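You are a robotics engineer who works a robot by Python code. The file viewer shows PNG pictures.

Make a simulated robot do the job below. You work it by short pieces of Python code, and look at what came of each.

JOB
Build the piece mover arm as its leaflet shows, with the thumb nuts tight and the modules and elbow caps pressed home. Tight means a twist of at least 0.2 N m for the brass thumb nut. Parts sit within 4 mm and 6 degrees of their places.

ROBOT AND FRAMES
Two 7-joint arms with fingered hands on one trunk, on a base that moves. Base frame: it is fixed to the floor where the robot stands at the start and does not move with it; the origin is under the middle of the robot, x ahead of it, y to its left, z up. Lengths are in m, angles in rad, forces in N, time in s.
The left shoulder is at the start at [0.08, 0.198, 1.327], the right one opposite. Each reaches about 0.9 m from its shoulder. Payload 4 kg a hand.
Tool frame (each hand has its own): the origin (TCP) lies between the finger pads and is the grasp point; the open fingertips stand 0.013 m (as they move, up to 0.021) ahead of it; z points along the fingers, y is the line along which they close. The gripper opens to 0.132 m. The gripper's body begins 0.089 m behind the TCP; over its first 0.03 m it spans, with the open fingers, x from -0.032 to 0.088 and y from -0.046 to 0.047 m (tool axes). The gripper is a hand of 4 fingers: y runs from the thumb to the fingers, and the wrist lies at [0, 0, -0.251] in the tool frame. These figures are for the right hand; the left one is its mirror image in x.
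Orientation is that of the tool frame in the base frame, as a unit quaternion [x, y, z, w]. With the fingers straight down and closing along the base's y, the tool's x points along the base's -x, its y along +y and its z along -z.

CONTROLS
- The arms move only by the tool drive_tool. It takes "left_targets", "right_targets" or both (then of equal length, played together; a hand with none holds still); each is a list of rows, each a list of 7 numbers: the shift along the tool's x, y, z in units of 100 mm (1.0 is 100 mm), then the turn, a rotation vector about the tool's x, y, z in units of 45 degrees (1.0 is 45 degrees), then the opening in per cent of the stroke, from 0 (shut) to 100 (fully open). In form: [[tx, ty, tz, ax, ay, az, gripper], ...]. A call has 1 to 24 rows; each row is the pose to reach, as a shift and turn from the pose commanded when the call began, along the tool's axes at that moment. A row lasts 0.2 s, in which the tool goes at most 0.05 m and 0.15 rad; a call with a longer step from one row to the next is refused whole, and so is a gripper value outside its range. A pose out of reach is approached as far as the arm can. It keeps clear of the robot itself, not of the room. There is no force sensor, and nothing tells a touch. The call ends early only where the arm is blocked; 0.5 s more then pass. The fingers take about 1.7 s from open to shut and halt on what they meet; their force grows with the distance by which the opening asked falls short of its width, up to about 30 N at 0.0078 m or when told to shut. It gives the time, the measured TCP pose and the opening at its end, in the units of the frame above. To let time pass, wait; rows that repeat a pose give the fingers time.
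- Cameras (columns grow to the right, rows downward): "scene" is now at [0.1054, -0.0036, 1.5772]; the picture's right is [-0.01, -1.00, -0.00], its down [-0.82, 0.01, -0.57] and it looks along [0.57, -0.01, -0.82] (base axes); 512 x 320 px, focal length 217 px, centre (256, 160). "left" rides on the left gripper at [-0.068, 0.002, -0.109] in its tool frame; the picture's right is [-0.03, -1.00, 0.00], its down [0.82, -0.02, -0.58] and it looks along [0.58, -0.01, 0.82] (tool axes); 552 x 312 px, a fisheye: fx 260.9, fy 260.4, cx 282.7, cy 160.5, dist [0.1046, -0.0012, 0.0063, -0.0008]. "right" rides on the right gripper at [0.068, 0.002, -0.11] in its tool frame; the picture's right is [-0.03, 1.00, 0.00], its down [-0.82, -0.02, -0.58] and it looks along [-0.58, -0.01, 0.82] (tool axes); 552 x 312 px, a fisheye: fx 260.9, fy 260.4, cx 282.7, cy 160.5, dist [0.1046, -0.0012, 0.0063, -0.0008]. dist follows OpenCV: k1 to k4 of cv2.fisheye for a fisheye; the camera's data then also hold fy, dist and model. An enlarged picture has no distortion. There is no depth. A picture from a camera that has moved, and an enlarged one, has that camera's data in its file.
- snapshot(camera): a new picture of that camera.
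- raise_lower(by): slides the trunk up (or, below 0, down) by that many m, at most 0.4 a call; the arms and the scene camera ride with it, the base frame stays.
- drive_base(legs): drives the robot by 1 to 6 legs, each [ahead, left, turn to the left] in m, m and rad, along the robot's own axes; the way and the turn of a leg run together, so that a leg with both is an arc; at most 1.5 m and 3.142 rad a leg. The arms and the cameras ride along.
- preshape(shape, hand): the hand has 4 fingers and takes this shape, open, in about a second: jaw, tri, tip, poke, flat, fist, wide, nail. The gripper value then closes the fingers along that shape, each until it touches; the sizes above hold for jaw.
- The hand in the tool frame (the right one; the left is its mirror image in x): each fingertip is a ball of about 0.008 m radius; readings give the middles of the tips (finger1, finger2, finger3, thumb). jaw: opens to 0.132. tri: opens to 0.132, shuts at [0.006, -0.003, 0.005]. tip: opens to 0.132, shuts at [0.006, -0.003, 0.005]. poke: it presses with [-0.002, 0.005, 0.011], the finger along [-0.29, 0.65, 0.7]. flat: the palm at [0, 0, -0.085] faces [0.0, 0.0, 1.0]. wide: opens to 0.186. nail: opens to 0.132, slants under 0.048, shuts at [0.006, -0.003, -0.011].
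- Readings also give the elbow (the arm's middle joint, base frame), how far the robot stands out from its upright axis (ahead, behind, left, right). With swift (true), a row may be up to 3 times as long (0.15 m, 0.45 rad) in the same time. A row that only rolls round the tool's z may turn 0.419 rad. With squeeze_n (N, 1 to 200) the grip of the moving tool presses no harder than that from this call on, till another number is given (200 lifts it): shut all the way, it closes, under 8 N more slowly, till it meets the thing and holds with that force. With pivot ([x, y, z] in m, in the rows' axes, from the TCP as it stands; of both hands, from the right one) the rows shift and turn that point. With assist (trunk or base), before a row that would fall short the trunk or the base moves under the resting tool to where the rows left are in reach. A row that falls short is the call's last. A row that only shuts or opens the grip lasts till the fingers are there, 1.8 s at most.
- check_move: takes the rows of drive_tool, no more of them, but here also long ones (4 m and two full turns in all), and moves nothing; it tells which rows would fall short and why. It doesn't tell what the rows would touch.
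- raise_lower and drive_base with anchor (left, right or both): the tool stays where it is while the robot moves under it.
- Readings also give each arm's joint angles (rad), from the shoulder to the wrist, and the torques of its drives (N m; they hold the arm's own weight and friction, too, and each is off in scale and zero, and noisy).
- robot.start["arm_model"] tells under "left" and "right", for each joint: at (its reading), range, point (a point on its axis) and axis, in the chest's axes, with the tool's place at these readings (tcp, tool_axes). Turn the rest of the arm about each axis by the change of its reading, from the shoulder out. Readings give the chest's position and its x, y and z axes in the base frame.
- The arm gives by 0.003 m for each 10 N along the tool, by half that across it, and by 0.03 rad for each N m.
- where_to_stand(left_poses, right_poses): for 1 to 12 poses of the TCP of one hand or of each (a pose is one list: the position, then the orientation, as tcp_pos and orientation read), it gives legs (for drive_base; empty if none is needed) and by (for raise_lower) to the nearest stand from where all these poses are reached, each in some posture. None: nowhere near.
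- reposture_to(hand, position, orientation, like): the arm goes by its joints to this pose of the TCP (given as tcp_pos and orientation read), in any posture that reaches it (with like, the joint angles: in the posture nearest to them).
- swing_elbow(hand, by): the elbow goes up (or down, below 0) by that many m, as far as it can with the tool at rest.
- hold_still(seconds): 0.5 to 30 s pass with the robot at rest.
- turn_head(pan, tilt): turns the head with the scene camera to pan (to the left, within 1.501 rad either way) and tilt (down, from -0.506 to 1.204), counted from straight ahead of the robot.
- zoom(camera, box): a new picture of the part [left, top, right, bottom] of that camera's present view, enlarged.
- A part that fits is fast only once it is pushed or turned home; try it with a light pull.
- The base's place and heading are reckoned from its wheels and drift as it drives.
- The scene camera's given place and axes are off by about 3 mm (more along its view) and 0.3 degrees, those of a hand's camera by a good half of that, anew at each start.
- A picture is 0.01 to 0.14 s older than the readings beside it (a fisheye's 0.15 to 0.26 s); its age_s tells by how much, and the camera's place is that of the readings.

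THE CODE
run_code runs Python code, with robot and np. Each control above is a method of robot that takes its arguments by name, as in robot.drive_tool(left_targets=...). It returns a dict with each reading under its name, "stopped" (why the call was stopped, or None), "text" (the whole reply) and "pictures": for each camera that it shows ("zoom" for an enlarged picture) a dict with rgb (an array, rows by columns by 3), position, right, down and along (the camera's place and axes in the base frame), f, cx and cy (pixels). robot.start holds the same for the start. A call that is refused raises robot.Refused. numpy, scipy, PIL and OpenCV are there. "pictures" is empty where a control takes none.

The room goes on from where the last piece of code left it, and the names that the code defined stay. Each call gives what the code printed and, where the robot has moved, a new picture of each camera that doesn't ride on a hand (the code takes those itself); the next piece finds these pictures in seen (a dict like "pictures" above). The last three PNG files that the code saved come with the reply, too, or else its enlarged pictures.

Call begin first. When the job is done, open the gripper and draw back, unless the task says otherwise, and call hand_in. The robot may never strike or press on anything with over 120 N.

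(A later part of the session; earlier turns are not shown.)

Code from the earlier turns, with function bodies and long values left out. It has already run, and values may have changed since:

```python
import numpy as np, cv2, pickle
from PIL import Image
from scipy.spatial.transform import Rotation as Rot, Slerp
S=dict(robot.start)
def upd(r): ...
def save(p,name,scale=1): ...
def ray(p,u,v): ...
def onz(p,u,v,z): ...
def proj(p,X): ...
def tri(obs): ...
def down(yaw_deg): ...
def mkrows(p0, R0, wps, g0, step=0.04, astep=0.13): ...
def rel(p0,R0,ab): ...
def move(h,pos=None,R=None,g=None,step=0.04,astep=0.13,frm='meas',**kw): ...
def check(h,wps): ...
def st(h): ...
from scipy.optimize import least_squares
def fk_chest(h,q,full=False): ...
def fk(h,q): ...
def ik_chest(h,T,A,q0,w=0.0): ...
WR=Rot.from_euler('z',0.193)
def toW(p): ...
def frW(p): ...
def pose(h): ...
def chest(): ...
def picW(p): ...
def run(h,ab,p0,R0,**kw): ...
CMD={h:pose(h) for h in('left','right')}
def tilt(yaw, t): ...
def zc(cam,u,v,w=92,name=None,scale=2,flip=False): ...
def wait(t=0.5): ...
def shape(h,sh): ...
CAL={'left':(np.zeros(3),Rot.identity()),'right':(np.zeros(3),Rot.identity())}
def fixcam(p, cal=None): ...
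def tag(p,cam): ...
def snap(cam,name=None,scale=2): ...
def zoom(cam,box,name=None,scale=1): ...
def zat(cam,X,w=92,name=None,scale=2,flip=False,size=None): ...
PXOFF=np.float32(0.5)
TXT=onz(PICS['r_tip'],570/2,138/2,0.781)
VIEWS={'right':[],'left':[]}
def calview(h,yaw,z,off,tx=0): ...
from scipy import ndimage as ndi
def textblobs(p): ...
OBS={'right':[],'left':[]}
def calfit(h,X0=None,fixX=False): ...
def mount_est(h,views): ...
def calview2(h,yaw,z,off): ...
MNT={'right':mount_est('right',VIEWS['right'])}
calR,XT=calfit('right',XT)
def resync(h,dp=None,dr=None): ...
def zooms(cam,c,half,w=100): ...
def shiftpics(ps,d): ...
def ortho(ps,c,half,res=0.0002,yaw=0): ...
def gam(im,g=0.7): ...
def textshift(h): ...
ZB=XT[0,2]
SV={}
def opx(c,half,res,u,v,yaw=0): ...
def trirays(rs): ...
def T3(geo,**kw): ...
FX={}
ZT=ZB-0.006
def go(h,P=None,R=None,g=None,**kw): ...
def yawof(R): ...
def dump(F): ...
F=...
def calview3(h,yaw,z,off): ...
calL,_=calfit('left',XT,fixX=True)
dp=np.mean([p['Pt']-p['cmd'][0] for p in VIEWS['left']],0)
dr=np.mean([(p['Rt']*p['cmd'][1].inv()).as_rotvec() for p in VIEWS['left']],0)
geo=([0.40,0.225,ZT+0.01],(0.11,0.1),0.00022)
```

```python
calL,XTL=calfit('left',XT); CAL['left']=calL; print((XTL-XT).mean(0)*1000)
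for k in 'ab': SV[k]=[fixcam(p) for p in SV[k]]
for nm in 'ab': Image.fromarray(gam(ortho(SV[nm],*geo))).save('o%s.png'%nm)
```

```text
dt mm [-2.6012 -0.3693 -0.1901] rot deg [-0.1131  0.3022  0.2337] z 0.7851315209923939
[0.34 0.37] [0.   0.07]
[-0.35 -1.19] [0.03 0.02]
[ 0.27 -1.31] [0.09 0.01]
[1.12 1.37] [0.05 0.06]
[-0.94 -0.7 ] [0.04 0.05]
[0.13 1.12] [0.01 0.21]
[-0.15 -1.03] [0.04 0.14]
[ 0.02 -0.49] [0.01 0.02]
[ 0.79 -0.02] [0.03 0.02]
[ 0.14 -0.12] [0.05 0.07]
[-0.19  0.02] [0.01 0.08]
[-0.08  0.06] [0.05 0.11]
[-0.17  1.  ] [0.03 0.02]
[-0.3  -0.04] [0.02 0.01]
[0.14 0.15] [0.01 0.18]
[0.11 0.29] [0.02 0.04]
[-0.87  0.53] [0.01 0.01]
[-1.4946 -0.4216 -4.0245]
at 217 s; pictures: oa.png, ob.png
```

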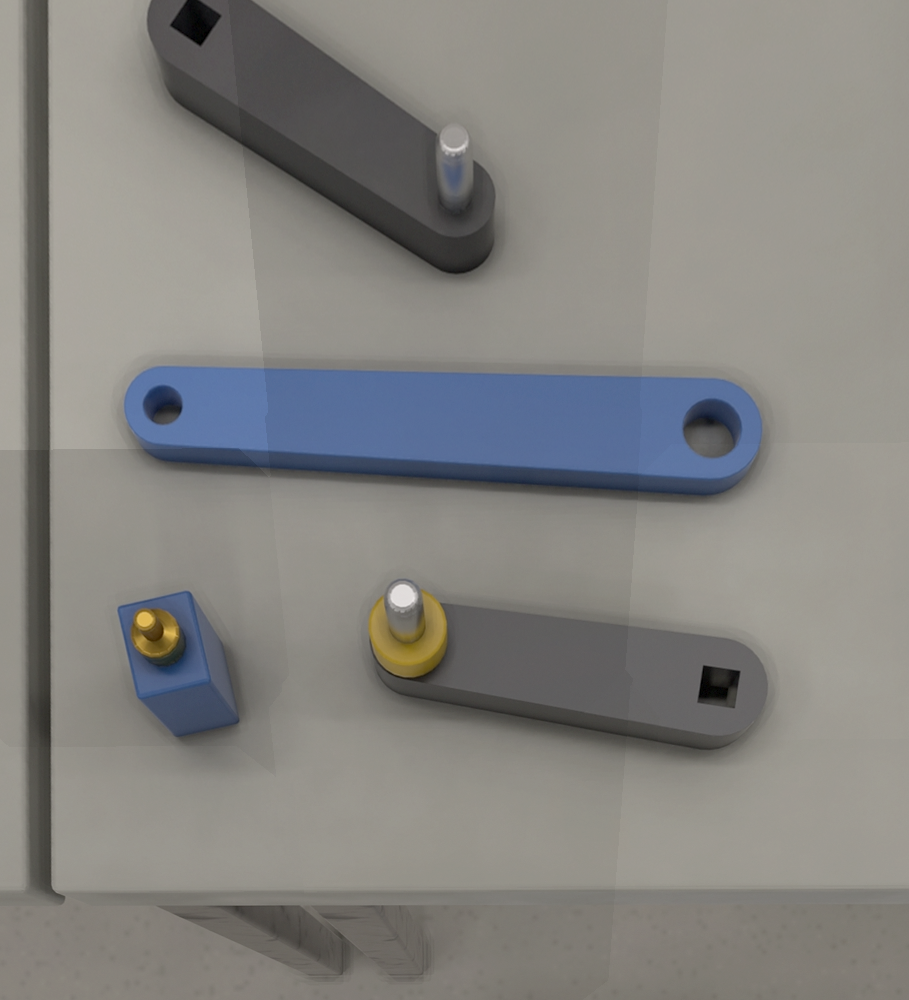

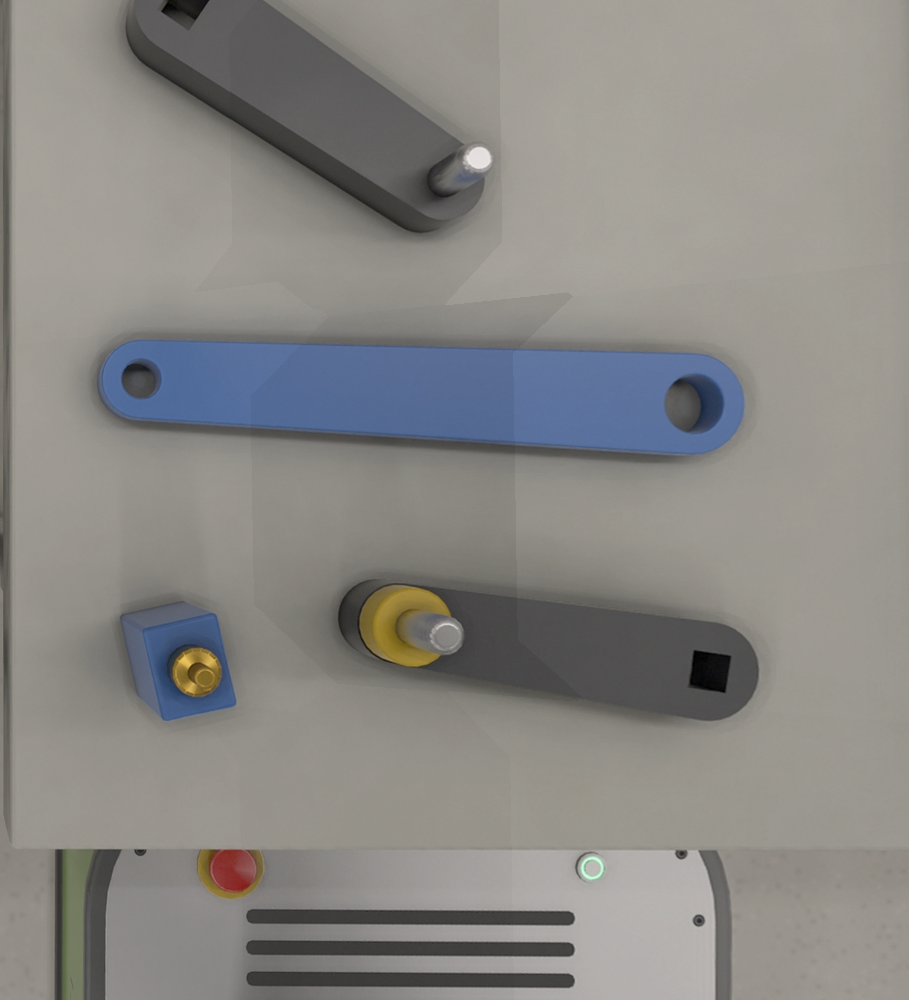

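```python
def toolcam(p,cal=None):
    # camera expressed in the tool frame from mean mount (free of reading noise)
    h=p['hand']; t,Rm=MNT[h]; dt,dR=CAL[h] if cal is None else cal; M=(dR*Rm).as_matrix(); q=dict(p)
    q['position']=t+dt; q['right'],q['down'],q['along']=M[:,0],M[:,1],M[:,2]; q.pop('hand'); return q
def ball(q,c,r=0.008,n=60):
    d=np.array(c)-q['position']; L=np.linalg.norm(d); d/=L; a=np.cross(d,[1,0,0.3]);a/=np.linalg.norm(a);b=np.cross(d,a)
    t=np.linspace(0,2*np.pi,n); rr=r*np.sqrt(1-(r/L)**2)
    return np.array(c)-d*r*r/L+rr*(np.outer(np.cos(t),a)+np.outer(np.sin(t),b))
def drawline(im,uv,col=(0,255,0),sc=1,closed=False,th=1):
    cv2.polylines(im,[np.round((np.array(uv)*sc-0.5)*16).astype(np.int32)],closed,col,th,cv2.LINE_AA,4)
TIPZ={}
rows=[]
for h in('right','left'):
    p=snap(h); q=toolcam(p); row=[]; TIPZ[h]=[]
    for c in [[0.018,0.074,0.005],[-0.018,0.074,0.005],[-0.018,-0.074,0.005],[0.018,-0.074,0.005]]:
        u,v=proj(q,np.array(c)); z=zoom(h,[u-30,v-30,u+30,v+30]); TIPZ[h].append((z,c)); qz=toolcam(z)
        im=np.ascontiguousarray(gam(z['rgb'],0.5)); drawline(im,proj(qz,ball(qz,c))); row.append(cv2.resize(im,(360,360),interpolation=cv2.INTER_AREA))
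    rows.append(np.hstack(row)); print(S[h+'_fingertips'])
Image.fromarray(np.vstack(rows)).save('o.png')
```

```text
[[0.0176, 0.0742, 0.0064], [-0.0189, 0.0744, 0.0054], [-0.0177, -0.0743, 0.0062], [0.0179, -0.0744, 0.0055]]
[[-0.0189, 0.0742, 0.0046], [0.0187, 0.0743, 0.005], [0.0185, -0.0736, 0.0047], [-0.0178, -0.0745, 0.0048]]
at 217 s; pictures: o.png
```

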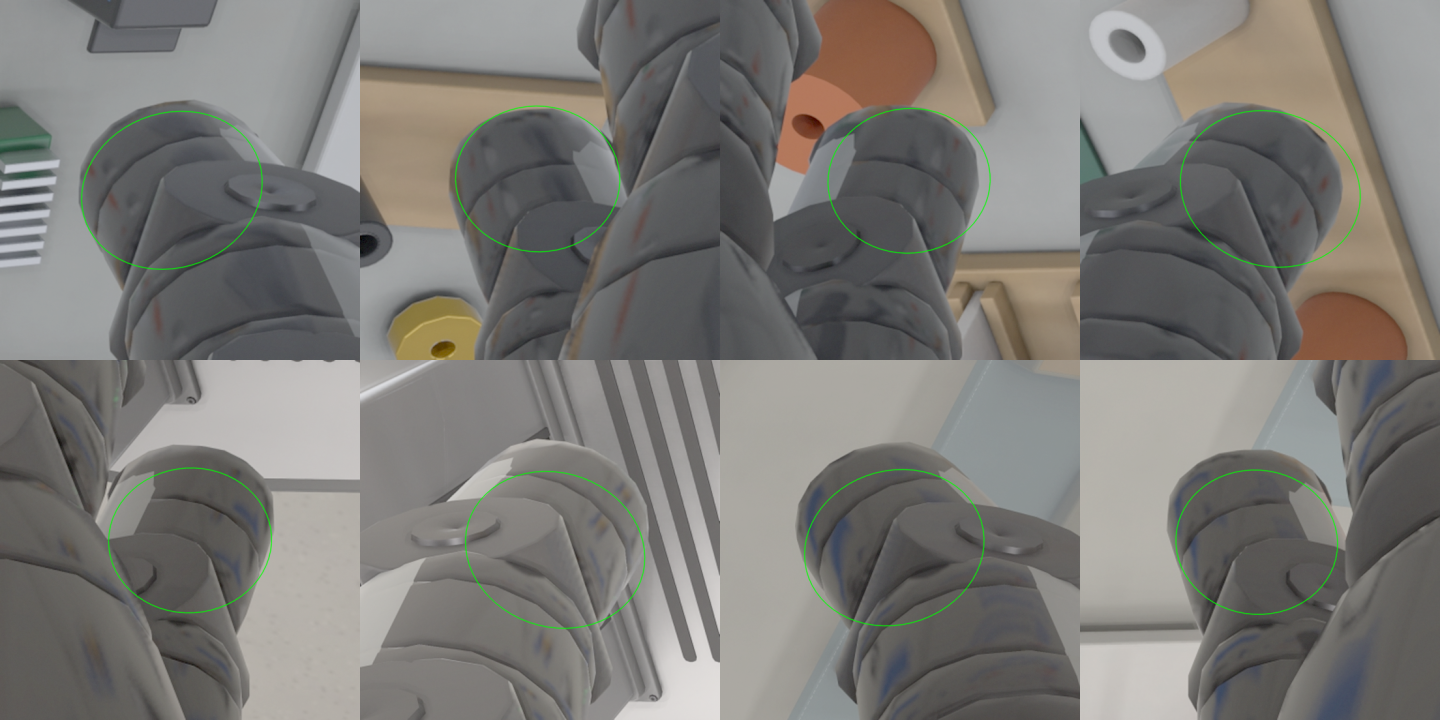

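```python
def calfit2(h,du,dv):
    ob=OBS[h]; p0=TIPZ[h][0][0]; q0=toolcam(p0); Ms=np.array([[0.018,0,0.005],[-0.018,0,0.005]])
    def nrm(q):
        d=Ms-q['position']; return np.c_[d@q['right'],d@q['down']]/(d@q['along'])[:,None]
    tgt=nrm(q0)+np.array([du,dv])/0.133
    def unpack(x): return (x[:3],Rot.from_rotvec(x[3:6])),np.c_[x[7:27].reshape(10,2),np.full(10,x[6])]
    def f(x,raw=False):
        cal,X=unpack(x); rs=[]
        for p,uv in ob:
            q=fixcam(p,cal); d=np.linalg.norm(X-q['position'],axis=1)[:,None]
            rs.append((proj(q,X)-uv)/p['f']*d*1000)
        fg=(nrm(toolcam(p0,cal))-tgt)*133
        if raw: return rs,fg
        # per view: mean has sigma .7mm, shape sigma .15mm
        r1=np.concatenate([r.mean(0)/0.7 for r in rs]); r2=np.concatenate([(r-r.mean(0)).ravel()/0.25 for r in rs])
        return np.r_[r1,r2,fg.ravel()/0.35,x[:3]/0.002,x[3:6]/0.0035]
    s=least_squares(f,np.r_[np.zeros(6),ZB,XT[:,:2].ravel()],x_scale=0.001)
    print(h,'dt mm',s.x[:3]*1000,'rot deg',np.degrees(s.x[3:6]),'z',s.x[6]); rs,fg=f(s.x,True)
    print(' rms',np.sqrt(np.mean([r.mean(0)**2 for r in rs],0)),'finger',fg.ravel())
    return unpack(s.x)
cR,XR_=calfit2('right',-0.0011,0.0); cL,XL_=calfit2('left',-0.0003,-0.0022)
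print((XR_-XT).mean(0)*1000,(XL_-XT).mean(0)*1000)
```

```text
right dt mm [-0.069   1.2159  1.543 ] rot deg [ 0.1193 -0.0325 -0.0494] z 0.7880977377815641
 rms [0.5278 0.7223] finger [ 0.1744 -0.3117  0.3619  0.1812]
left dt mm [-0.8455 -0.3444 -3.467 ] rot deg [-0.1426 -0.1407  0.0828] z 0.7878833779638983
 rms [0.5192 0.7927] finger [0.1911 0.1383 0.2631 0.0692]
[ 0.0638 -0.0582 -1.0583] [-1.484  -0.5004 -1.2726]
at 217 s; pictures: none, as the robot has not moved
```

```python
CAL['right']=cR; CAL['left']=cL; XT=XR_; ZB=0.788; ZT=0.7815; TXT=np.array([TXT[0],TXT[1],ZB])
for k in 'ab': SV[k]=[fixcam(p) for p in SV[k]]
SVL=dict(SV); geoL=geo
BO=np.array([0.5102,0.0067,ZB]); BYAW=2.6
def B(x,y,z=0): return BO+Rot.from_euler('z',BYAW,degrees=True).apply(np.array([x,y,z],float)/1000)
def toB(P): return Rot.from_euler('z',BYAW,degrees=True).inv().apply(np.array(P)-BO)*1000
def ori(h,yaw,t=0):
    # yaw: heading in which the hand camera looks; t: fingers tilted that way
    return Rot.from_euler('z',yaw,degrees=True)*Rot.from_euler('y',-t,degrees=True)*down(0 if h=='right' else 180)
print(check('left',[([0.45,0.2,0.93],ori('left',-90,50))]))
go('left',[0.45,0.2,0.93],ori('left',-90,50)); st('left')
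go('right',[0.45,-0.03,0.91],ori('right',90)); st('right')
def planeview(p,O,ex,ey,half,res):
    nx=int(2*half[0]/res);ny=int(2*half[1]/res)
    A,Bb=np.meshgrid((np.arange(nx)-(nx-1)/2)*res,(np.arange(ny)-(ny-1)/2)*res)
    X=O+A[...,None]*ex+Bb[...,None]*ey
    uv=proj(p,X.reshape(-1,3)).reshape(ny,nx,2).astype(np.float32)-PXOFF
    return cv2.remap(np.asarray(p['rgb']).astype(np.uint8),uv[...,0],uv[...,1],cv2.INTER_CUBIC)
def grid(im,res,step=0.01,col=(0,255,0)):
    im=np.ascontiguousarray(im); ov=im.copy(); H_,W_=im.shape[:2]; s=step/res
    for k in range(-50,51):
        c=(255,0,0) if k==0 else col
        cv2.line(ov,(int(round((W_-1)/2+k*s)),0),(int(round((W_-1)/2+k*s)),H_),c,1); cv2.line(ov,(0,int(round((H_-1)/2+k*s))),(W_,int(round((H_-1)/2+k*s))),c,1)
    return cv2.addWeighted(ov,0.35,im,0.65,0)
ims=[]
for g in(30,20,10,3):
    go('right',g=g); wait(0.8); P,R=pose('right'); O=P+R.apply([-0.018,0,-0.03])
    p=zat('left',O,size=0.17); ims.append(grid(gam(planeview(p,O,R.apply([0,1,0]),R.apply([0,0,1]),(0.07,0.05),0.0002)),0.0002)); print(S['right_grip_width'],S['right_fingertips'])
Image.fromarray(np.vstack([np.hstack(ims[:2]),np.hstack(ims[2:])])).save('o.png')
```

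```text
left hand would fall short: row 1 (row 1: joint 5 at its end (1 is at the shoulder); short by 0.003 m and 0.035 rad; another posture of the arm reaches the last pose; with assist the robot looks for a place from which the rows are in reach)
left fingertips at the last pose, as now bent (base frame): [[0.514, 0.197, 0.914], [0.519, 0.174, 0.941], [0.664, 0.203, 0.941], [0.66, 0.226, 0.913]]
['left hand out of reach, approached as far as the arm can: row 7 (row 7: joint 5 at its end (1 is at the shoulder); short by 0.003 m and 0.035 rad)']
left t=219.2 [0.4485 0.2023 0.9304] z [-0.0016 -0.7456 -0.6664] yaw 89.9 w 0.1318 q [ 0.478  0.005  0.454  1.204  2.859  2.635 -1.36 ]
right t=222.4 [ 0.4498 -0.0281  0.9106] z [ 0.0018  0.0041 -1.    ] yaw 90.1 w 0.132 q [-0.421 -0.051  0.525  1.395  2.253  2.372 -0.471]
0.0392 [[0.0174, 0.0275, 0.0051], [-0.0187, 0.0277, 0.0053], [-0.0176, -0.0276, 0.0051], [0.0179, -0.0284, 0.0047]]
0.0266 [[0.0184, 0.0218, 0.0046], [-0.0185, 0.0197, 0.0053], [-0.0179, -0.0201, 0.0054], [0.0176, -0.0205, 0.0048]]
0.0123 [[0.0185, 0.0145, 0.0052], [-0.0179, 0.0146, 0.006], [-0.0174, -0.0149, 0.0051], [0.0182, -0.014, 0.0053]]
0.0042 [[0.018, 0.0101, 0.0049], [-0.0181, 0.0101, 0.0049], [-0.018, -0.0098, 0.0048], [0.0184, -0.0085, 0.0051]]
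at 231 s; pictures: scene, o.png
```

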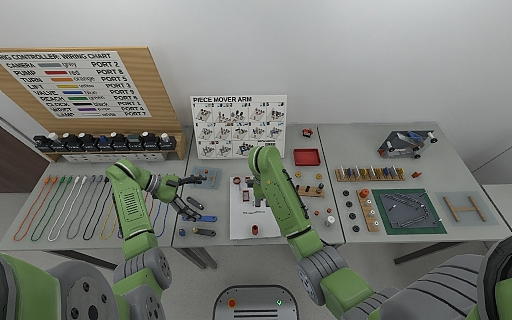

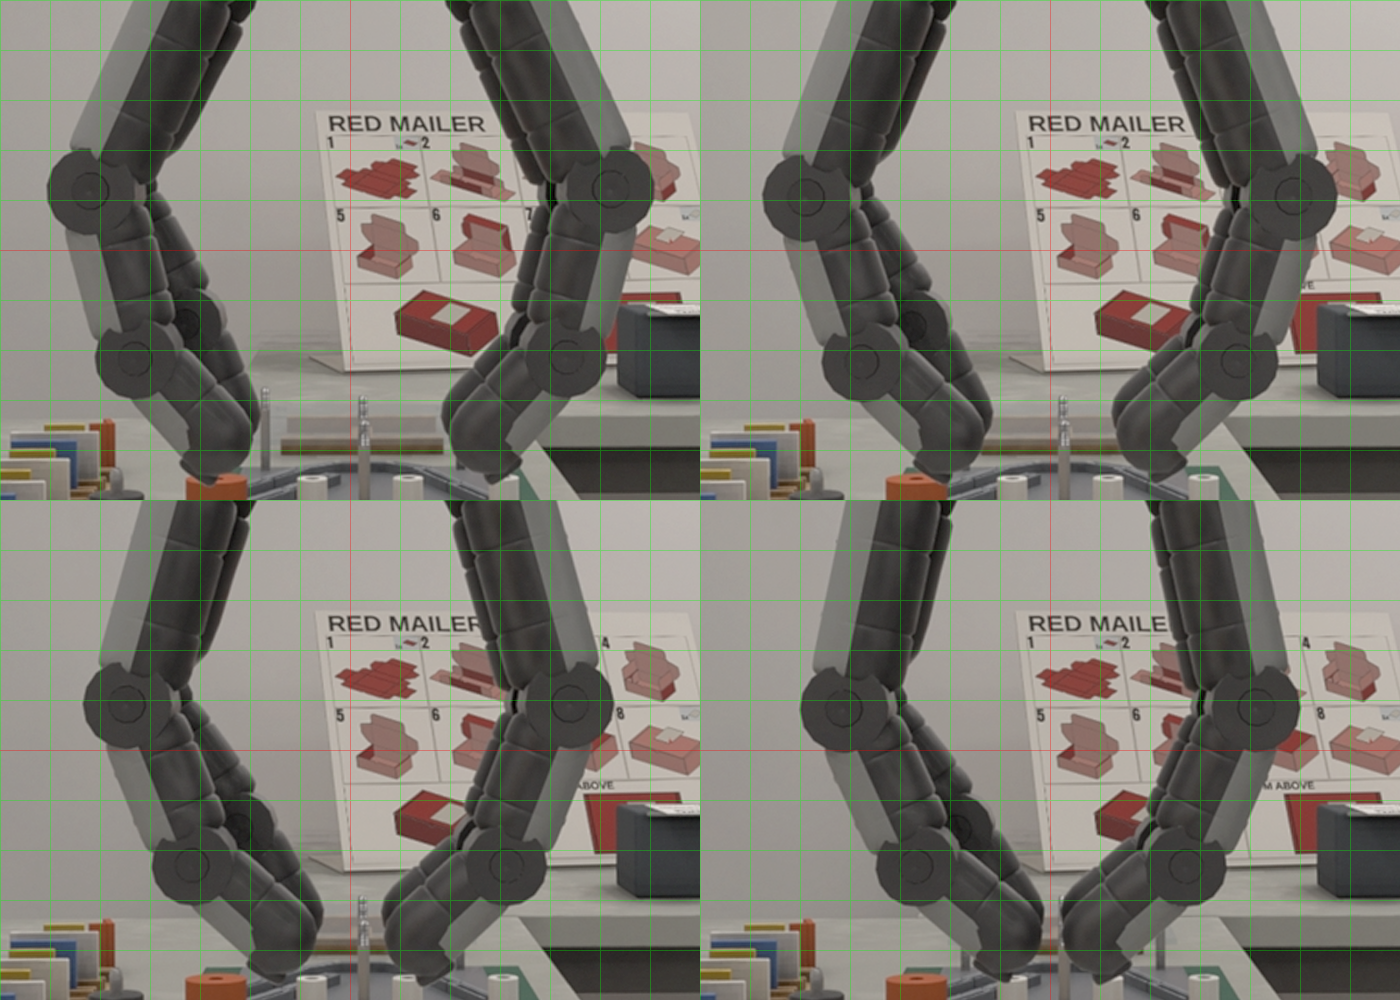

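```python
CMD['left']=pose('left')
ims=[]
def sideshot():
    wait(0.8); P,R=pose('right'); O=P+R.apply([-0.018,0,-0.02])
    p=zat('left',O,size=0.15); ims.append(grid(gam(planeview(p,O,R.apply([0,1,0]),R.apply([0,0,1]),(0.07,0.04),0.0002)),0.0002)); print(S['right_grip_width'],S['right_fingertips'])
go('right',g=0,squeeze_n=5); sideshot()
shape('right','nail'); go('right',g=20); sideshot()
go('right',g=100); shape('right','poke'); sideshot()
shape('right','fist'); sideshot()
shape('right','jaw')
Image.fromarray(np.vstack([np.hstack(ims[:2]),np.hstack(ims[2:])])).save('o.png')
SV.update(SVL); geo=geoL
```

```text
0.0 [[0.0173, 0.006, 0.0053], [-0.0182, 0.0046, 0.0049], [-0.0178, -0.006, 0.0044], [0.018, -0.005, 0.0049]]
0.0256 [[0.018, 0.0198, -0.0103], [-0.0183, 0.0216, -0.0103], [-0.018, -0.0207, -0.0112], [0.0181, -0.0221, -0.0096]]
0.0 [[0.0176, 0.0107, -0.0318], [-0.018, 0.0105, -0.0333], [-0.0169, -0.0111, -0.0332], [0.0005, 0.0006, 0.0052]]
0.0 [[0.0173, -0.0236, -0.0107], [-0.0179, 0.0057, -0.0339], [-0.0176, -0.0028, -0.0445], [0.0086, 0.01, -0.0078]]
at 244 s; pictures: scene, o.png
```

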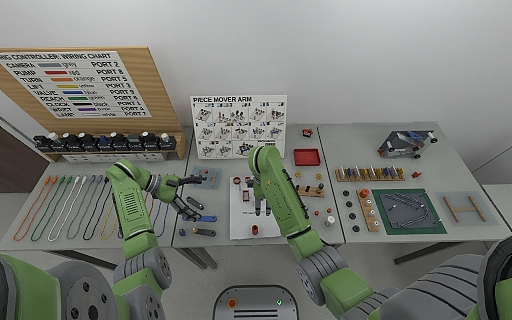

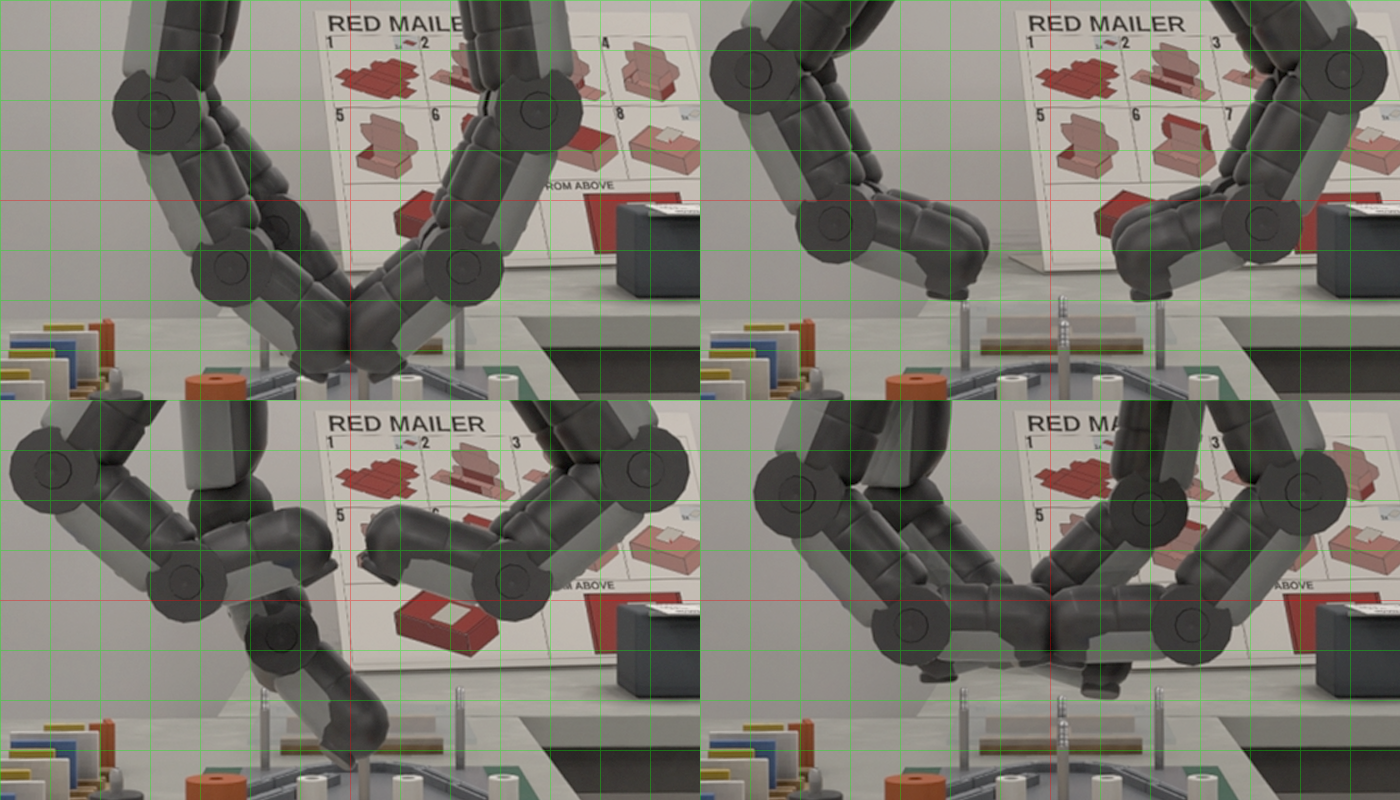

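```python
FREE={'left':True,'right':True}
def tag(p,cam):
    if cam=='scene': return p
    p['hand']=cam; Pt,Rt=pose(cam); t,Rm=MNT[cam]
    Rc=Rot.from_matrix(np.c_[p['right'],p['down'],p['along']])*Rm.inv(); Pc=p['position']-Rc.apply(t)
    R=Rot.concatenate([Rc,Rt]).mean([0.6,0.4]); P=0.55*Pc+0.45*Pt
    p['Pread']=P.copy()
    if FREE[cam] and np.linalg.norm(P-CMD[cam][0])<0.004: P=0.65*P+0.35*CMD[cam][0]
    return setpose(p,P,R)
def setpose(p,P,R):
    p=dict(p); h=p['hand']; t,Rm=MNT[h]; dt,dR=CAL[h]; M=(R*dR*Rm).as_matrix()
    p['P'],p['R']=np.array(P),R; p['position']=P+R.apply(t+dt); p['right'],p['down'],p['along']=M[:,0],M[:,1],M[:,2]; return p
def sync(h,k=0.2):
    P,R=pose(h); Pc,Rc=CMD[h]
    if np.linalg.norm(P-Pc)<0.005: CMD[h]=(Pc+k*(P-Pc),Rot.from_rotvec(k*0.5*(R*Rc.inv()).as_rotvec())*Rc)
def Rz(a): return Rot.from_euler('z',a,degrees=True)
def box(lx,ly,z0,z1,cx=0,cy=0,rr=0.0):
    pts=[]
    for z in(z0,z1):
        for sx,sy,a0 in((1,1,0),(-1,1,90),(-1,-1,180),(1,-1,270)):
            for a in ((45,) if rr==0 else (0,45,90)):
                pts.append([cx+sx*(lx/2-rr)+rr*np.cos(np.radians(a0+a)),cy+sy*(ly/2-rr)+rr*np.sin(np.radians(a0+a)),z])
    return np.array(pts)/1000
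def cyl(d,z0,z1,cx=0,cy=0,n=48,a0=0):
    t=np.arange(n)*2*np.pi/n+np.radians(a0)
    return np.vstack([np.c_[cx+d/2*np.cos(t),cy+d/2*np.sin(t),np.full(n,z)] for z in(z0,z1)])/1000
def place(V,x):
    # x: X,Y,Z (m), yaw, roll about x, pitch about y (deg, world axes), scale xy
    V=np.array(V)*[x[6],x[6],1]
    return (Rot.from_rotvec(np.radians([x[4],x[5],0]))*Rz(x[3])).apply(V)+x[:3]
def X7(P,yaw=0,rx=0,ry=0,s=1): return np.r_[P,yaw,rx,ry,s].astype(float)
SC=dict(orange=lambda I:(I[...,0]-I[...,2])/(I.sum(-1)+20)*3,blue=lambda I:(I[...,2]-I[...,0])/(I.sum(-1)+20)*3,
        green=lambda I:(I[...,1]-I[...,0])/(I.sum(-1)+20)*5,dark=lambda I:-np.log(I.sum(-1)+20),bright=lambda I:np.log(I.sum(-1)+20),gold=lambda I:(I[...,0]-I[...,2])/(I.sum(-1)+20)*3)
def hull(p,W):
    uv=proj(p,W); idx=cv2.convexHull(uv.astype(np.float32),returnPoints=False).ravel(); return uv,idx
def silfit(items,x0,free=(0,1),rng=(2.5,1.2,0.7,0.5),thr=0.12,verbose=True):
    # items: (picture, verts, colour[, sign]); sign -1: a hole
    x=np.array(x0,float); sc=np.array([1e-3,1e-3,1e-3,1,1,1,0.01]); free=list(free); used=[]
    SI=[cv2.GaussianBlur(SC[it[2]](np.asarray(it[0]['rgb']).astype(np.float32)),(0,0),1.0)*(it[3] if len(it)>3 else 1) for it in items]
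    for rg in rng:
        obs=[]; used=[]; tot=0
        for it,sI in zip(items,SI):
            p,V=it[0],it[1]; W=place(V,x); uv,idx=hull(p,W); cen=uv[idx].mean(0); mmpx=np.linalg.norm(W.mean(0)-p['position'])/p['f']*1000; H_,W_=sI.shape
            for i,j in zip(idx,np.roll(idx,-1)):
                L=np.linalg.norm(uv[j]-uv[i]); 
                if L<1e-3: continue
                tn=(uv[j]-uv[i])/L; n=np.array([tn[1],-tn[0]]); n*=np.sign(n@(uv[i]-cen)); m=max(1,int(round(L*mmpx/0.8)))
                for t in (np.arange(m)+0.5)/m:
                    c=uv[i]*(1-t)+uv[j]*t; tot+=1; k=int(rg/mmpx)+4; s=np.arange(-k,k+1); pts=c+s[:,None]*n-0.5
                    if pts.min()<0 or pts[:,0].max()>W_-1 or pts[:,1].max()>H_-1: continue
                    pr=ndi.map_coordinates(sI,[pts[:,1],pts[:,0]],order=1); g=np.zeros_like(pr); g[2:-2]=pr[:-4]-pr[4:]
                    a=np.argmax(g*np.exp(-0.5*(s*mmpx/(1.5*rg))**2))
                    if g[a]<thr or a<3 or a>len(s)-4 or g[a]<max(g[a-1],g[a+1])-0.02: continue
                    den=g[a-1]-2*g[a]+g[a+1]; off=s[a]+(np.clip(0.5*(g[a-1]-g[a+1])/den,-1,1) if den<0 else 0)
                    obs.append((id(it),V[i]*(1-t)+V[j]*t,c+off*n,n,mmpx)); used.append((p,c+off*n))
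        if len(obs)<6: print('few edges',len(obs)); break
        G=[(it[0],[o for o in obs if o[0]==id(it)]) for it in items]; G=[(p,np.array([o[1] for o in g]),np.array([o[2] for o in g]),np.array([o[3] for o in g]),g[0][4]) for p,g in G if g]
        def f(d):
            y=x.copy(); y[free]+=d*sc[free]
            return np.r_[np.concatenate([((np.atleast_2d(proj(p,place(Vs,y)))-c)*n).sum(1)*mm for p,Vs,c,n,mm in G]),d*0.02]
        s_=least_squares(f,np.zeros(len(free)),loss='cauchy',f_scale=max(0.15,rg/4)); x[free]+=s_.x*sc[free]; res=s_.fun[:-len(free)]
    if verbose and len(obs)>=6: print('fit',(x[:3]*1000).round(1),'ang',x[3:6].round(1),'s %.3f'%x[6],'d',((x-x0)[:3]*1000).round(1),'n %d/%d'%(np.sum(abs(res)<0.3),tot),'med %.2f'%np.median(abs(res)))
    return x
def overlay(p,shapes,sc=1.5,g=0.7,flip=True,crop=None):
    im=gam(np.asarray(p['rgb']),g); im=np.ascontiguousarray(cv2.resize(im,None,fx=sc,fy=sc,interpolation=cv2.INTER_CUBIC))
    for W,col in shapes:
        uv,idx=hull(p,W); drawline(im,uv[idx],col,sc,True)
    return np.ascontiguousarray(im[::-1,::-1]) if flip else im
def show(ims,name='o'):
    if not isinstance(ims,list): ims=[ims]
    H_=max(i.shape[0] for i in ims); Image.fromarray(np.hstack([np.pad(i,((0,H_-i.shape[0]),(0,0),(0,0))) for i in ims])).save(name+'.png')
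GR,RD,YE,CY=(0,255,0),(255,0,0),(255,255,0),(0,255,255)
def near(h): return np.array([0.018 if h=='right' else -0.018,0,0.005])
def tcp_for(h,G,R,pt=None): return np.array(G)-R.apply(near(h) if pt is None else pt)
def gpc(w): return w/0.132*100
go('right',[0.42,-0.28,0.95],ori('right',0),g=100)
go('left',[0.36,0.27,0.93],ori('left',0)); sync('left',0.5); st('left')
def T3L(**kw):
    rs=[]
    for k,uv in kw.items():
        pn=SVL[k][0]; po=fixcam(pn,calL); u=proj(po,opx(*geoL,*uv)); o,d=ray(pn,*u); rs.append((o,o+d))
    return trirays(rs)
for k,v in dict(vTL=dict(a=(118,606),b=(143,629)),vTR=dict(a=(191,591),b=(216,613)),vBL=dict(a=(139,697),b=(163,720)),vBR=dict(a=(211,682),b=(236,705)),vtip=dict(a=(145,620),b=(204,677)),
   c2pin=dict(a=(403,595),b=(445,635)),c2col=dict(a=(408,628),b=(412,627)),c2hole=dict(a=(719,686),b=(710,671)),l1s=dict(a=(163,404),b=(141,378)),l1b=dict(a=(712,428),b=(694,403)),c1pin=dict(a=(454,138),b=(478,158)),c1hole=dict(a=(196,20),b=(187,5))).items():
    X,e=T3L(**v); FX[k]=X; print(k,(X*1000).round(1),'h %.1f'%((X[2]-ZT)*1000),e)
```

```text
left t=250.7 [0.3596 0.2683 0.9305] z [-0.0018  0.0022 -1.    ] yaw 180.0 w 0.1318 q [ 0.239 -0.44   0.606  1.805  2.087  2.588  0.278]
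vTL [372.4 295.6 806. ] h 24.5 [0.32, 0.32]
vTR [375.7 280.2 805.7] h 24.2 [0.4, 0.4]
vBL [353.2 291.2 805.9] h 24.4 [0.24, 0.24]
vBR [356.4 275.9 806. ] h 24.5 [0.32, 0.32]
vtip [364.4 285.9 819.3] h 37.8 [0.38, 0.38]
c2pin [372.2 235.1 812.7] h 31.2 [0.33, 0.33]
c2col [371.8 234.9 796. ] h 14.5 [0.48, 0.48]
c2hole [361.4 165.  789.2] h 7.7 [0.39, 0.39]
l1s [427.7 292.2 783.7] h 2.2 [0.46, 0.46]
l1b [422.1 165.8 784.6] h 3.1 [0.49, 0.49]
c1pin [472.1 224.9 804.5] h 23.0 [0.56, 0.56]
c1hole [511.2 283.2 788.9] h 7.4 [0.81, 0.81]
at 251 s; pictures: scene
```

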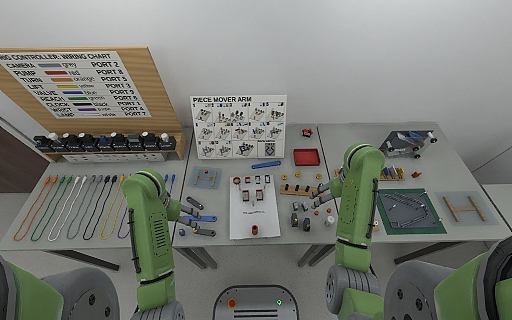

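```python
VALVE=box(20,16,0,26,rr=0.7)
h='left'; xv=X7([0.3644,0.2857,ZT],12.7)
R=ori(h,12.7); G=xv[:3]+[0,0,0.021]
go(h,tcp_for(h,G+[0,0,0.035],R),R,g=gpc(0.034)); wait(0.8); sync(h); st(h)
p=zat(h,xv[:3]+[0,0,0.015],size=0.07)
xv=silfit([(p,VALVE,'blue')],xv,(0,1,3))
x2=silfit([(p,VALVE,'blue')],xv,(0,1,2,3))
show(overlay(p,[(place(VALVE,xv),GR)]))
```

```text
left t=252.8 [0.3813 0.2895 0.8423] z [-0.0001  0.008  -1.    ] yaw -167.5 w 0.0304 q [ 0.284 -0.229  0.278  1.688  2.388  2.154  0.754]
fit [365.4 285.9 781.5] ang [12.9  0.   0. ] s 1.000 d [1.  0.2 0. ] n 96/117 med 0.03
fit [365.6 285.9 781. ] ang [12.9  0.   0. ] s 1.000 d [ 0.2  0.1 -0.5] n 96/117 med 0.01
at 253 s; pictures: scene, o.png
```

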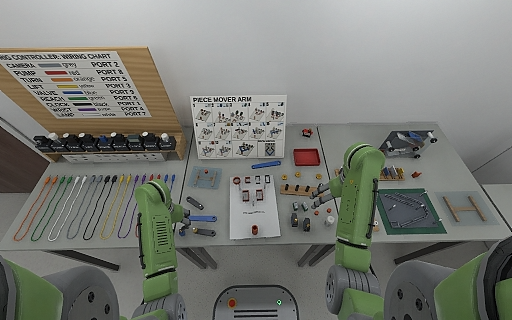

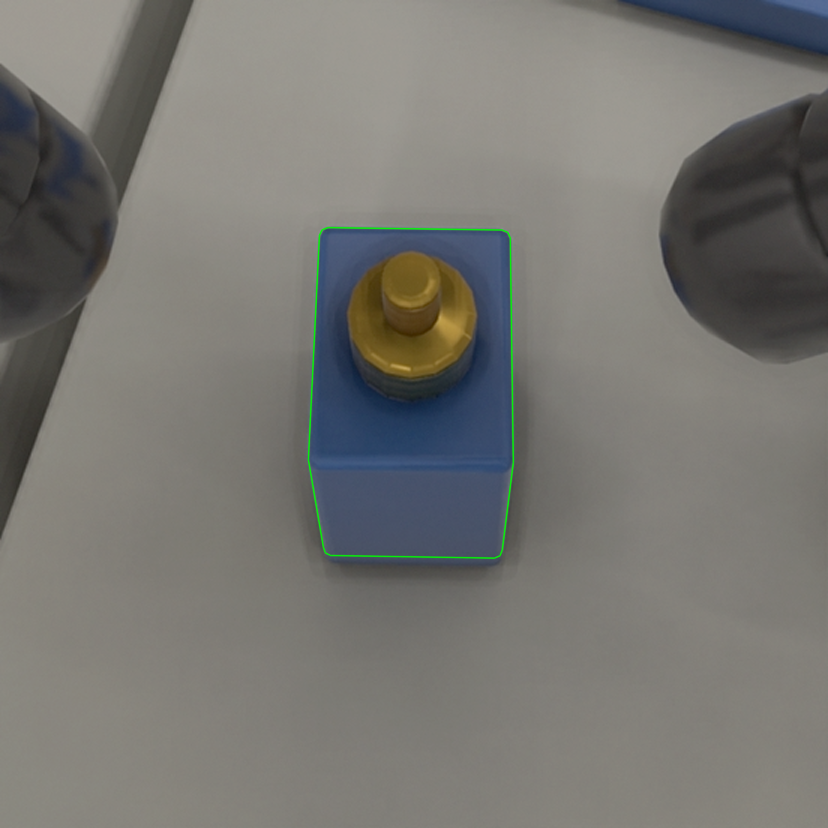

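```python
def servo(h,p,P,R=None,g=None,tiltk=0.0,**kw):
    # move by the difference between the goal and the pose that belongs to picture p
    Pc,Rc=CMD[h]; Rn=Rc
    if R is not None:
        dv=(R*p['R'].inv()).as_rotvec()
        if np.linalg.norm(dv)<0.03: dv[:2]*=tiltk
        Rn=Rot.from_rotvec(dv)*Rc
    return go(h,Pc+(np.array(P)-p['P']),Rn,g,**kw)
def tips(h): return (np.array(S[h+'_fingertips'])*1000).round(1).tolist()
def tocam(p,x):
    # object pose in the tool frame
    Ro=Rot.from_rotvec(np.radians([x[4],x[5],0]))*Rz(x[3]); return p['R'].inv().apply(x[:3]-p['P']),p['R'].inv()*Ro
def fromtool(P,R,o,s=1):
    Ro=R*o[1]; z=Ro.apply([0,0,1]); ax=np.cross([0,0,1],z); ax=ax/max(np.linalg.norm(ax),1e-12)*np.arccos(np.clip(z[2],-1,1)); yw=(Rot.from_rotvec(-ax)*Ro).as_rotvec()[2]
    return X7(P+R.apply(o[0]),np.degrees(yw),np.degrees(ax[0]),np.degrees(ax[1]),s)
R=ori(h,xv[3]); G=xv[:3]+[0,0,0.021]
go(h,g=gpc(0.023))
servo(h,p,tcp_for(h,G,R),R,step=0.012); wait(0.6); st(h)
p=zat(h,xv[:3]+[0,0,0.015],size=0.06)
xv=silfit([(p,VALVE,'blue')],xv,(0,1,3)); print('err',(tcp_for(h,xv[:3]+[0,0,0.021],R)-p['P'])*1000,tips(h))
show(overlay(p,[(place(VALVE,xv),GR)]))
```

```text
left t=255.4 [0.3825 0.2891 0.8076] z [-0.0021  0.008  -1.    ] yaw -167.0 w 0.0216 q [ 0.283 -0.192  0.208  1.621  2.473  2.002  0.852]
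fit [365.8 286.5 781.5] ang [12.8  0.   0. ] s 1.000 d [0.4 0.6 0. ] n 95/117 med 0.05
err [ 1.1346  1.1971 -0.5258] [[-18.3, 19.0, 4.9], [18.3, 19.6, 5.4], [17.9, -19.4, 4.4], [-17.9, -18.6, 5.8]]
at 255 s; pictures: scene, o.png
```

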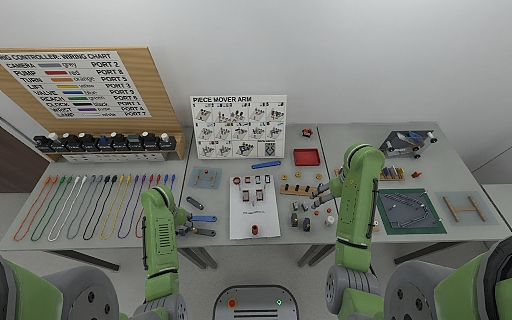

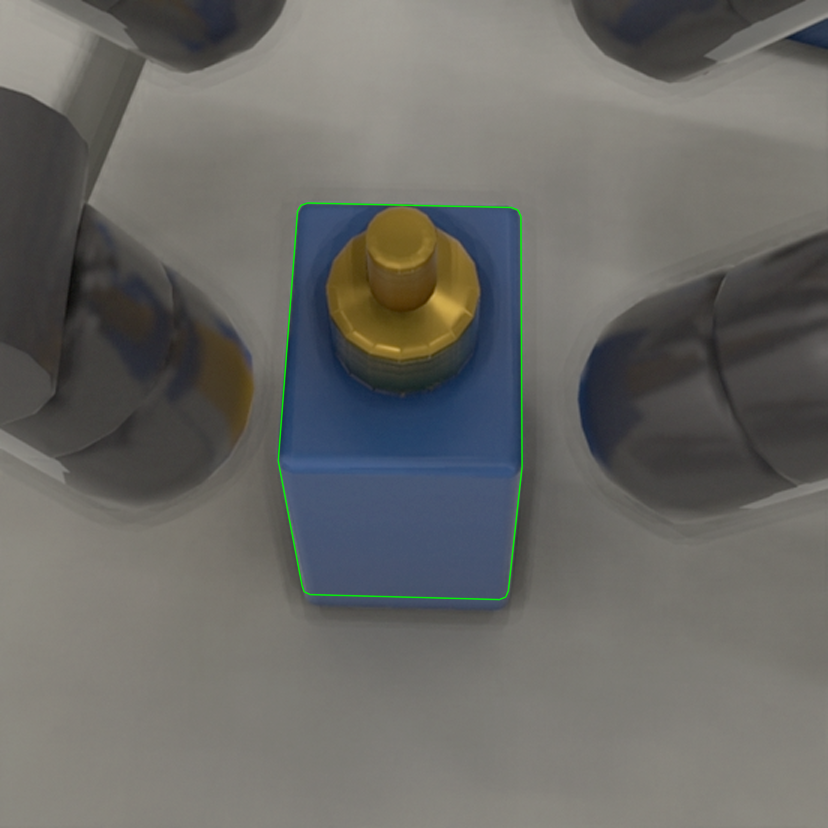

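```python
VALVE=box(20,16,0,28,rr=0.7)
xv[2]-=0.002
xv=silfit([(p,VALVE,'blue')],xv,(0,1,2,3))
G=np.array([xv[0],xv[1],xv[2]+0.0225])
servo(h,p,tcp_for(h,G,R),R); wait(0.5)
go(h,g=0,squeeze_n=15); wait(0.5); print(S['left_grip_width'],tips(h))
p=zat(h,xv[:3]+[0,0,0.015],size=0.06); x1=silfit([(p,VALVE,'blue')],xv,(0,1,3)); im1=overlay(p,[(place(VALVE,x1),GR)],1.2)
OB=tocam(p,x1); print(OB[0]*1000)
go(h,CMD[h][0]+[0,0,0.03],step=0.01); wait(0.6); print(S['left_grip_width'],tips(h))
x0=fromtool(*CMD[h],OB); p=zat(h,x0[:3]+[0,0,0.015],size=0.06); x0=fromtool(p['P'],p['R'],OB)
x2=silfit([(p,VALVE,'blue')],x0,(0,1,3,4,5)); show([im1,overlay(p,[(place(VALVE,x2),GR)],1.2)])
```

```text
fit [365.7 286.4 779.6] ang [12.8  0.   0. ] s 1.000 d [-0.1 -0.   0.1] n 117/120 med 0.08
0.0073 [[-17.6, 11.6, 5.1], [17.7, 4.7, 3.6], [18.4, -4.9, 3.6], [-18.0, -13.8, 4.6]]
fit [365.5 286.8 779.6] ang [12.4  0.   0. ] s 1.000 d [-0.2  0.4  0. ] n 101/119 med 0.08
[-18.5452  -0.4949  27.4902]
0.0073 [[-17.6, 11.6, 5.1], [17.7, 4.7, 3.6], [18.4, -4.9, 3.6], [-18.0, -13.8, 4.6]]
fit [364.5 287.9 809.3] ang [12.8  0.1  1.1] s 1.000 d [-0.3 -0.   0. ] n 114/120 med 0.04
at 260 s; pictures: scene, o.png
```

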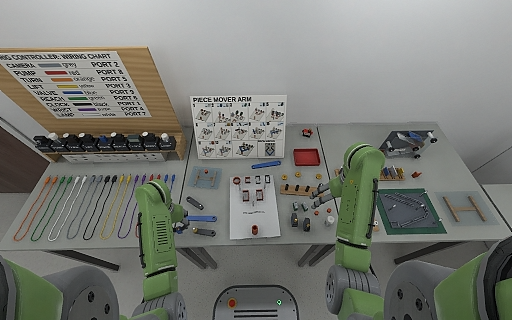

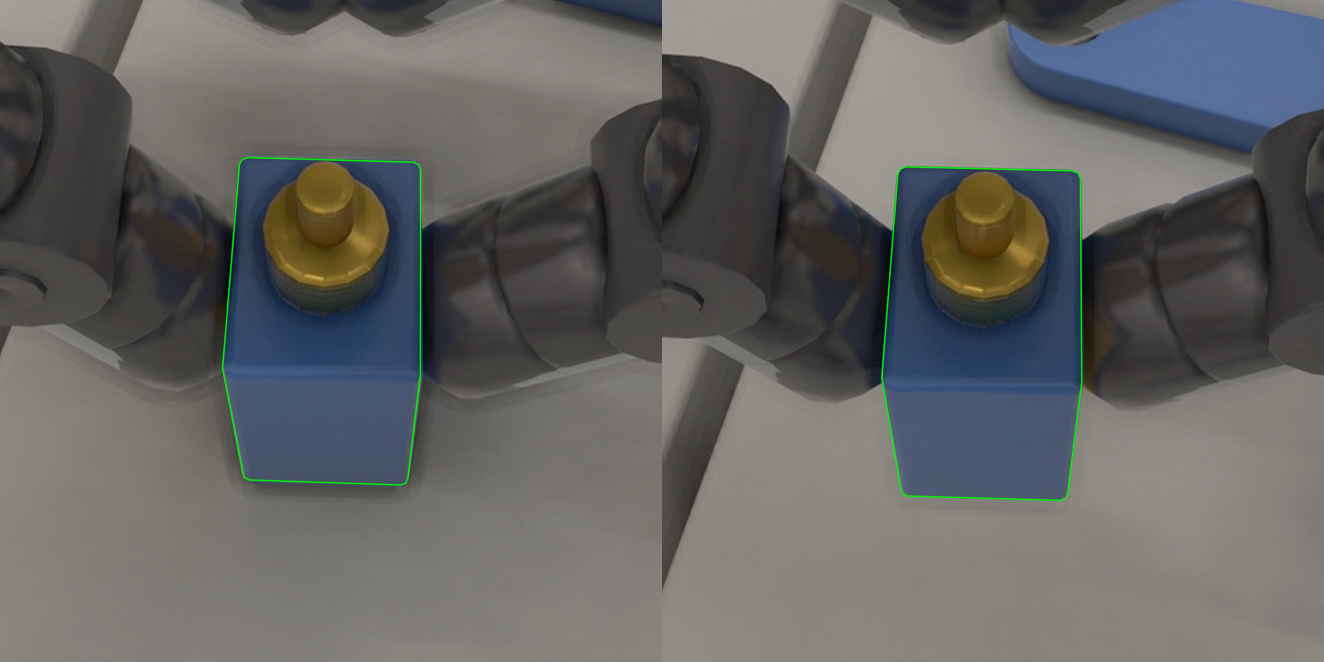

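```python
OB=tocam(p,x2); print(OB[0]*1000)
go(h,[0.38,0.27,0.91],ori(h,BYAW),step=0.03); st(h)
s=snap('scene'); z=zoom('scene',[160,220,360,320],'z',2)
print(S['stands out'],S['chest position'])
for uv in [(215,267),(207,268),(302,265),(309,264)]: print(onz(s,*uv,0.0))
```

```text
[-18.8278  -0.5156  27.4906]
left t=260.7 [0.3785 0.27   0.9128] z [ 0.0002  0.002  -1.    ] yaw -177.6 w 0.0073 q [ 0.227 -0.335  0.496  1.773  2.15   2.505  0.398]
[0.471, 0.275, 0.323, 0.367] [0.1863, -0.0764, 1.4097]
[0.3644 0.2823 0.    ]
[0.3589 0.3371 0.    ]
[ 0.3682 -0.3229  0.    ]
[ 0.3738 -0.3727  0.    ]
at 261 s; pictures: scene, z.png
```

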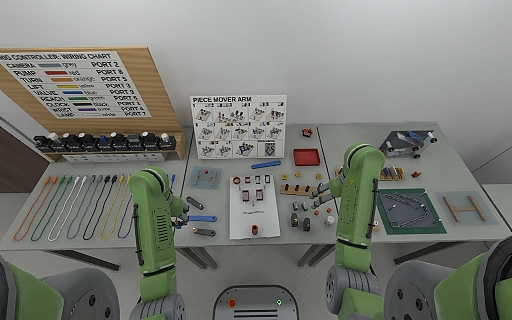

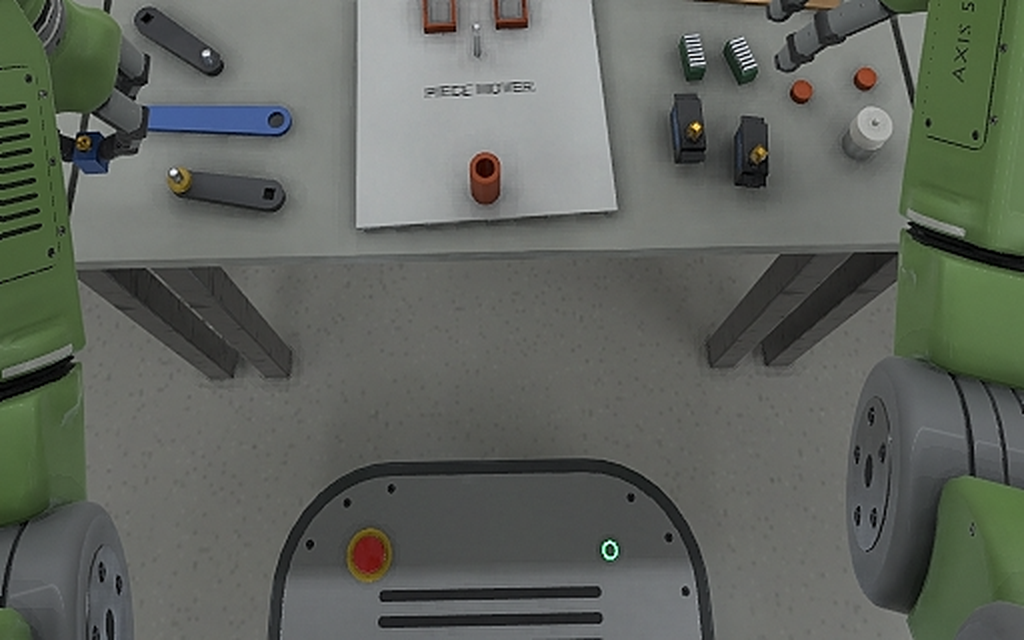

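```python
old={k:pose(k) for k in CMD}; ob=np.array(S['robot x, y, heading'])
r=upd(robot.drive_base(legs=[[0.06,0,0]])); wait(0.8); nb=np.array(S['robot x, y, heading']); print(ob,nb,S['chest position'])
d=WR.inv().apply(np.r_[nb[:2]-ob[:2],0])
for k in CMD:
    CMD[k]=(CMD[k][0]+d,Rz(np.degrees(nb[2]-ob[2]))*CMD[k][1]); print((pose(k)[0]-CMD[k][0])*1000); sync(k,0.5)
h='right'
errs=[]
for P,yw in (([0.447,-0.003,0.90],0),([0.447,0.003,0.90],90),([0.44,0.003,0.92],45)):
    go(h,P,ori(h,yw)); wait(0.8); sync(h); p=zat(h,TXT,size=0.125); uv=textblobs(p); Xo=np.array([onz(p,u,v,ZB) for u,v in uv]); e=Xo-XT; errs.append(e)
    print(e.mean(0)*1000,np.degrees(-np.polyfit(XT[:,1],e[:,0],1)[0]))
go(h,[0.45,-0.28,0.95],ori(h,0))
Image.new('RGB',(8,8)).save('n.png')
```

```text
[ 0.1856 -0.0785  0.193 ] [ 0.2403 -0.0649  0.192 ] [0.2463, -0.0639, 1.4088]
[ 3.1987 -3.1444  1.8   ]
[ 3.9214 -3.8806 -0.5   ]
[ 0.0442 -0.1871 -0.0977] -0.062487914502350195
[-1.6322  1.7525 -0.0977] -0.03375540943959158
[-0.8384  0.7204 -0.0977] -0.07878986242756021
at 276 s; pictures: scene, n.png
```

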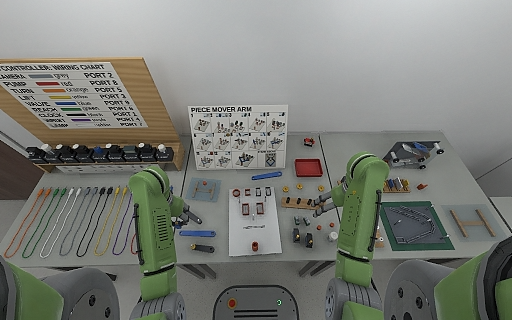

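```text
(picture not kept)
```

```python
h='left'; sync(h,0.6)
def goal_tcp(OB,x):
    Ro=Rot.from_rotvec(np.radians([x[4],x[5],0]))*Rz(x[3]); R=Ro*OB[1].inv(); return x[:3]-R.apply(OB[0]),R
VS=box(27,23,0,12)
xs=X7(B(88,18),BYAW)
P,R=goal_tcp(OB,X7(B(88,18,35),BYAW)); print(P,R.apply([0,0,1]))
go(h,[P[0],P[1],0.905],R,step=0.03); wait(0.5); sync(h,0.4)
go(h,P,R,step=0.02); wait(0.6); sync(h,0.3); st(h)
p=zat(h,B(88,18,22),size=0.075)
xs=silfit([(p,VS,'orange')],xs,(0,1,3)); silfit([(p,VS,'orange')],xs,(0,1,2,3))
x2=silfit([(p,VALVE,'blue')],fromtool(p['P'],p['R'],OB),(0,1,3,4,5))
show(overlay(p,[(place(VALVE,x2),GR),(place(VS,xs),CY)]))
```

```text
[0.6156 0.029  0.8508] [ 0.0178  0.0033 -0.9998]
left t=281.1 [0.6152 0.0291 0.8499] z [ 0.0204  0.0045 -0.9998] yaw -177.3 w 0.0078 q [-0.351  0.487  0.031  1.065  2.517  1.902  1.358]
fit [596.   28.9 788. ] ang [2.9 0.  0. ] s 1.000 d [-1.3  0.3  0. ] n 100/143 med 0.03
fit [596.1  29.  787.3] ang [2.8 0.  0. ] s 1.000 d [ 0.2  0.  -0.7] n 100/143 med 0.01
fit [597.3  29.3 822.1] ang [2.9 1.2 0.2] s 1.000 d [0.  0.1 0. ] n 110/120 med 0.05
at 281 s; pictures: scene, o.png
```

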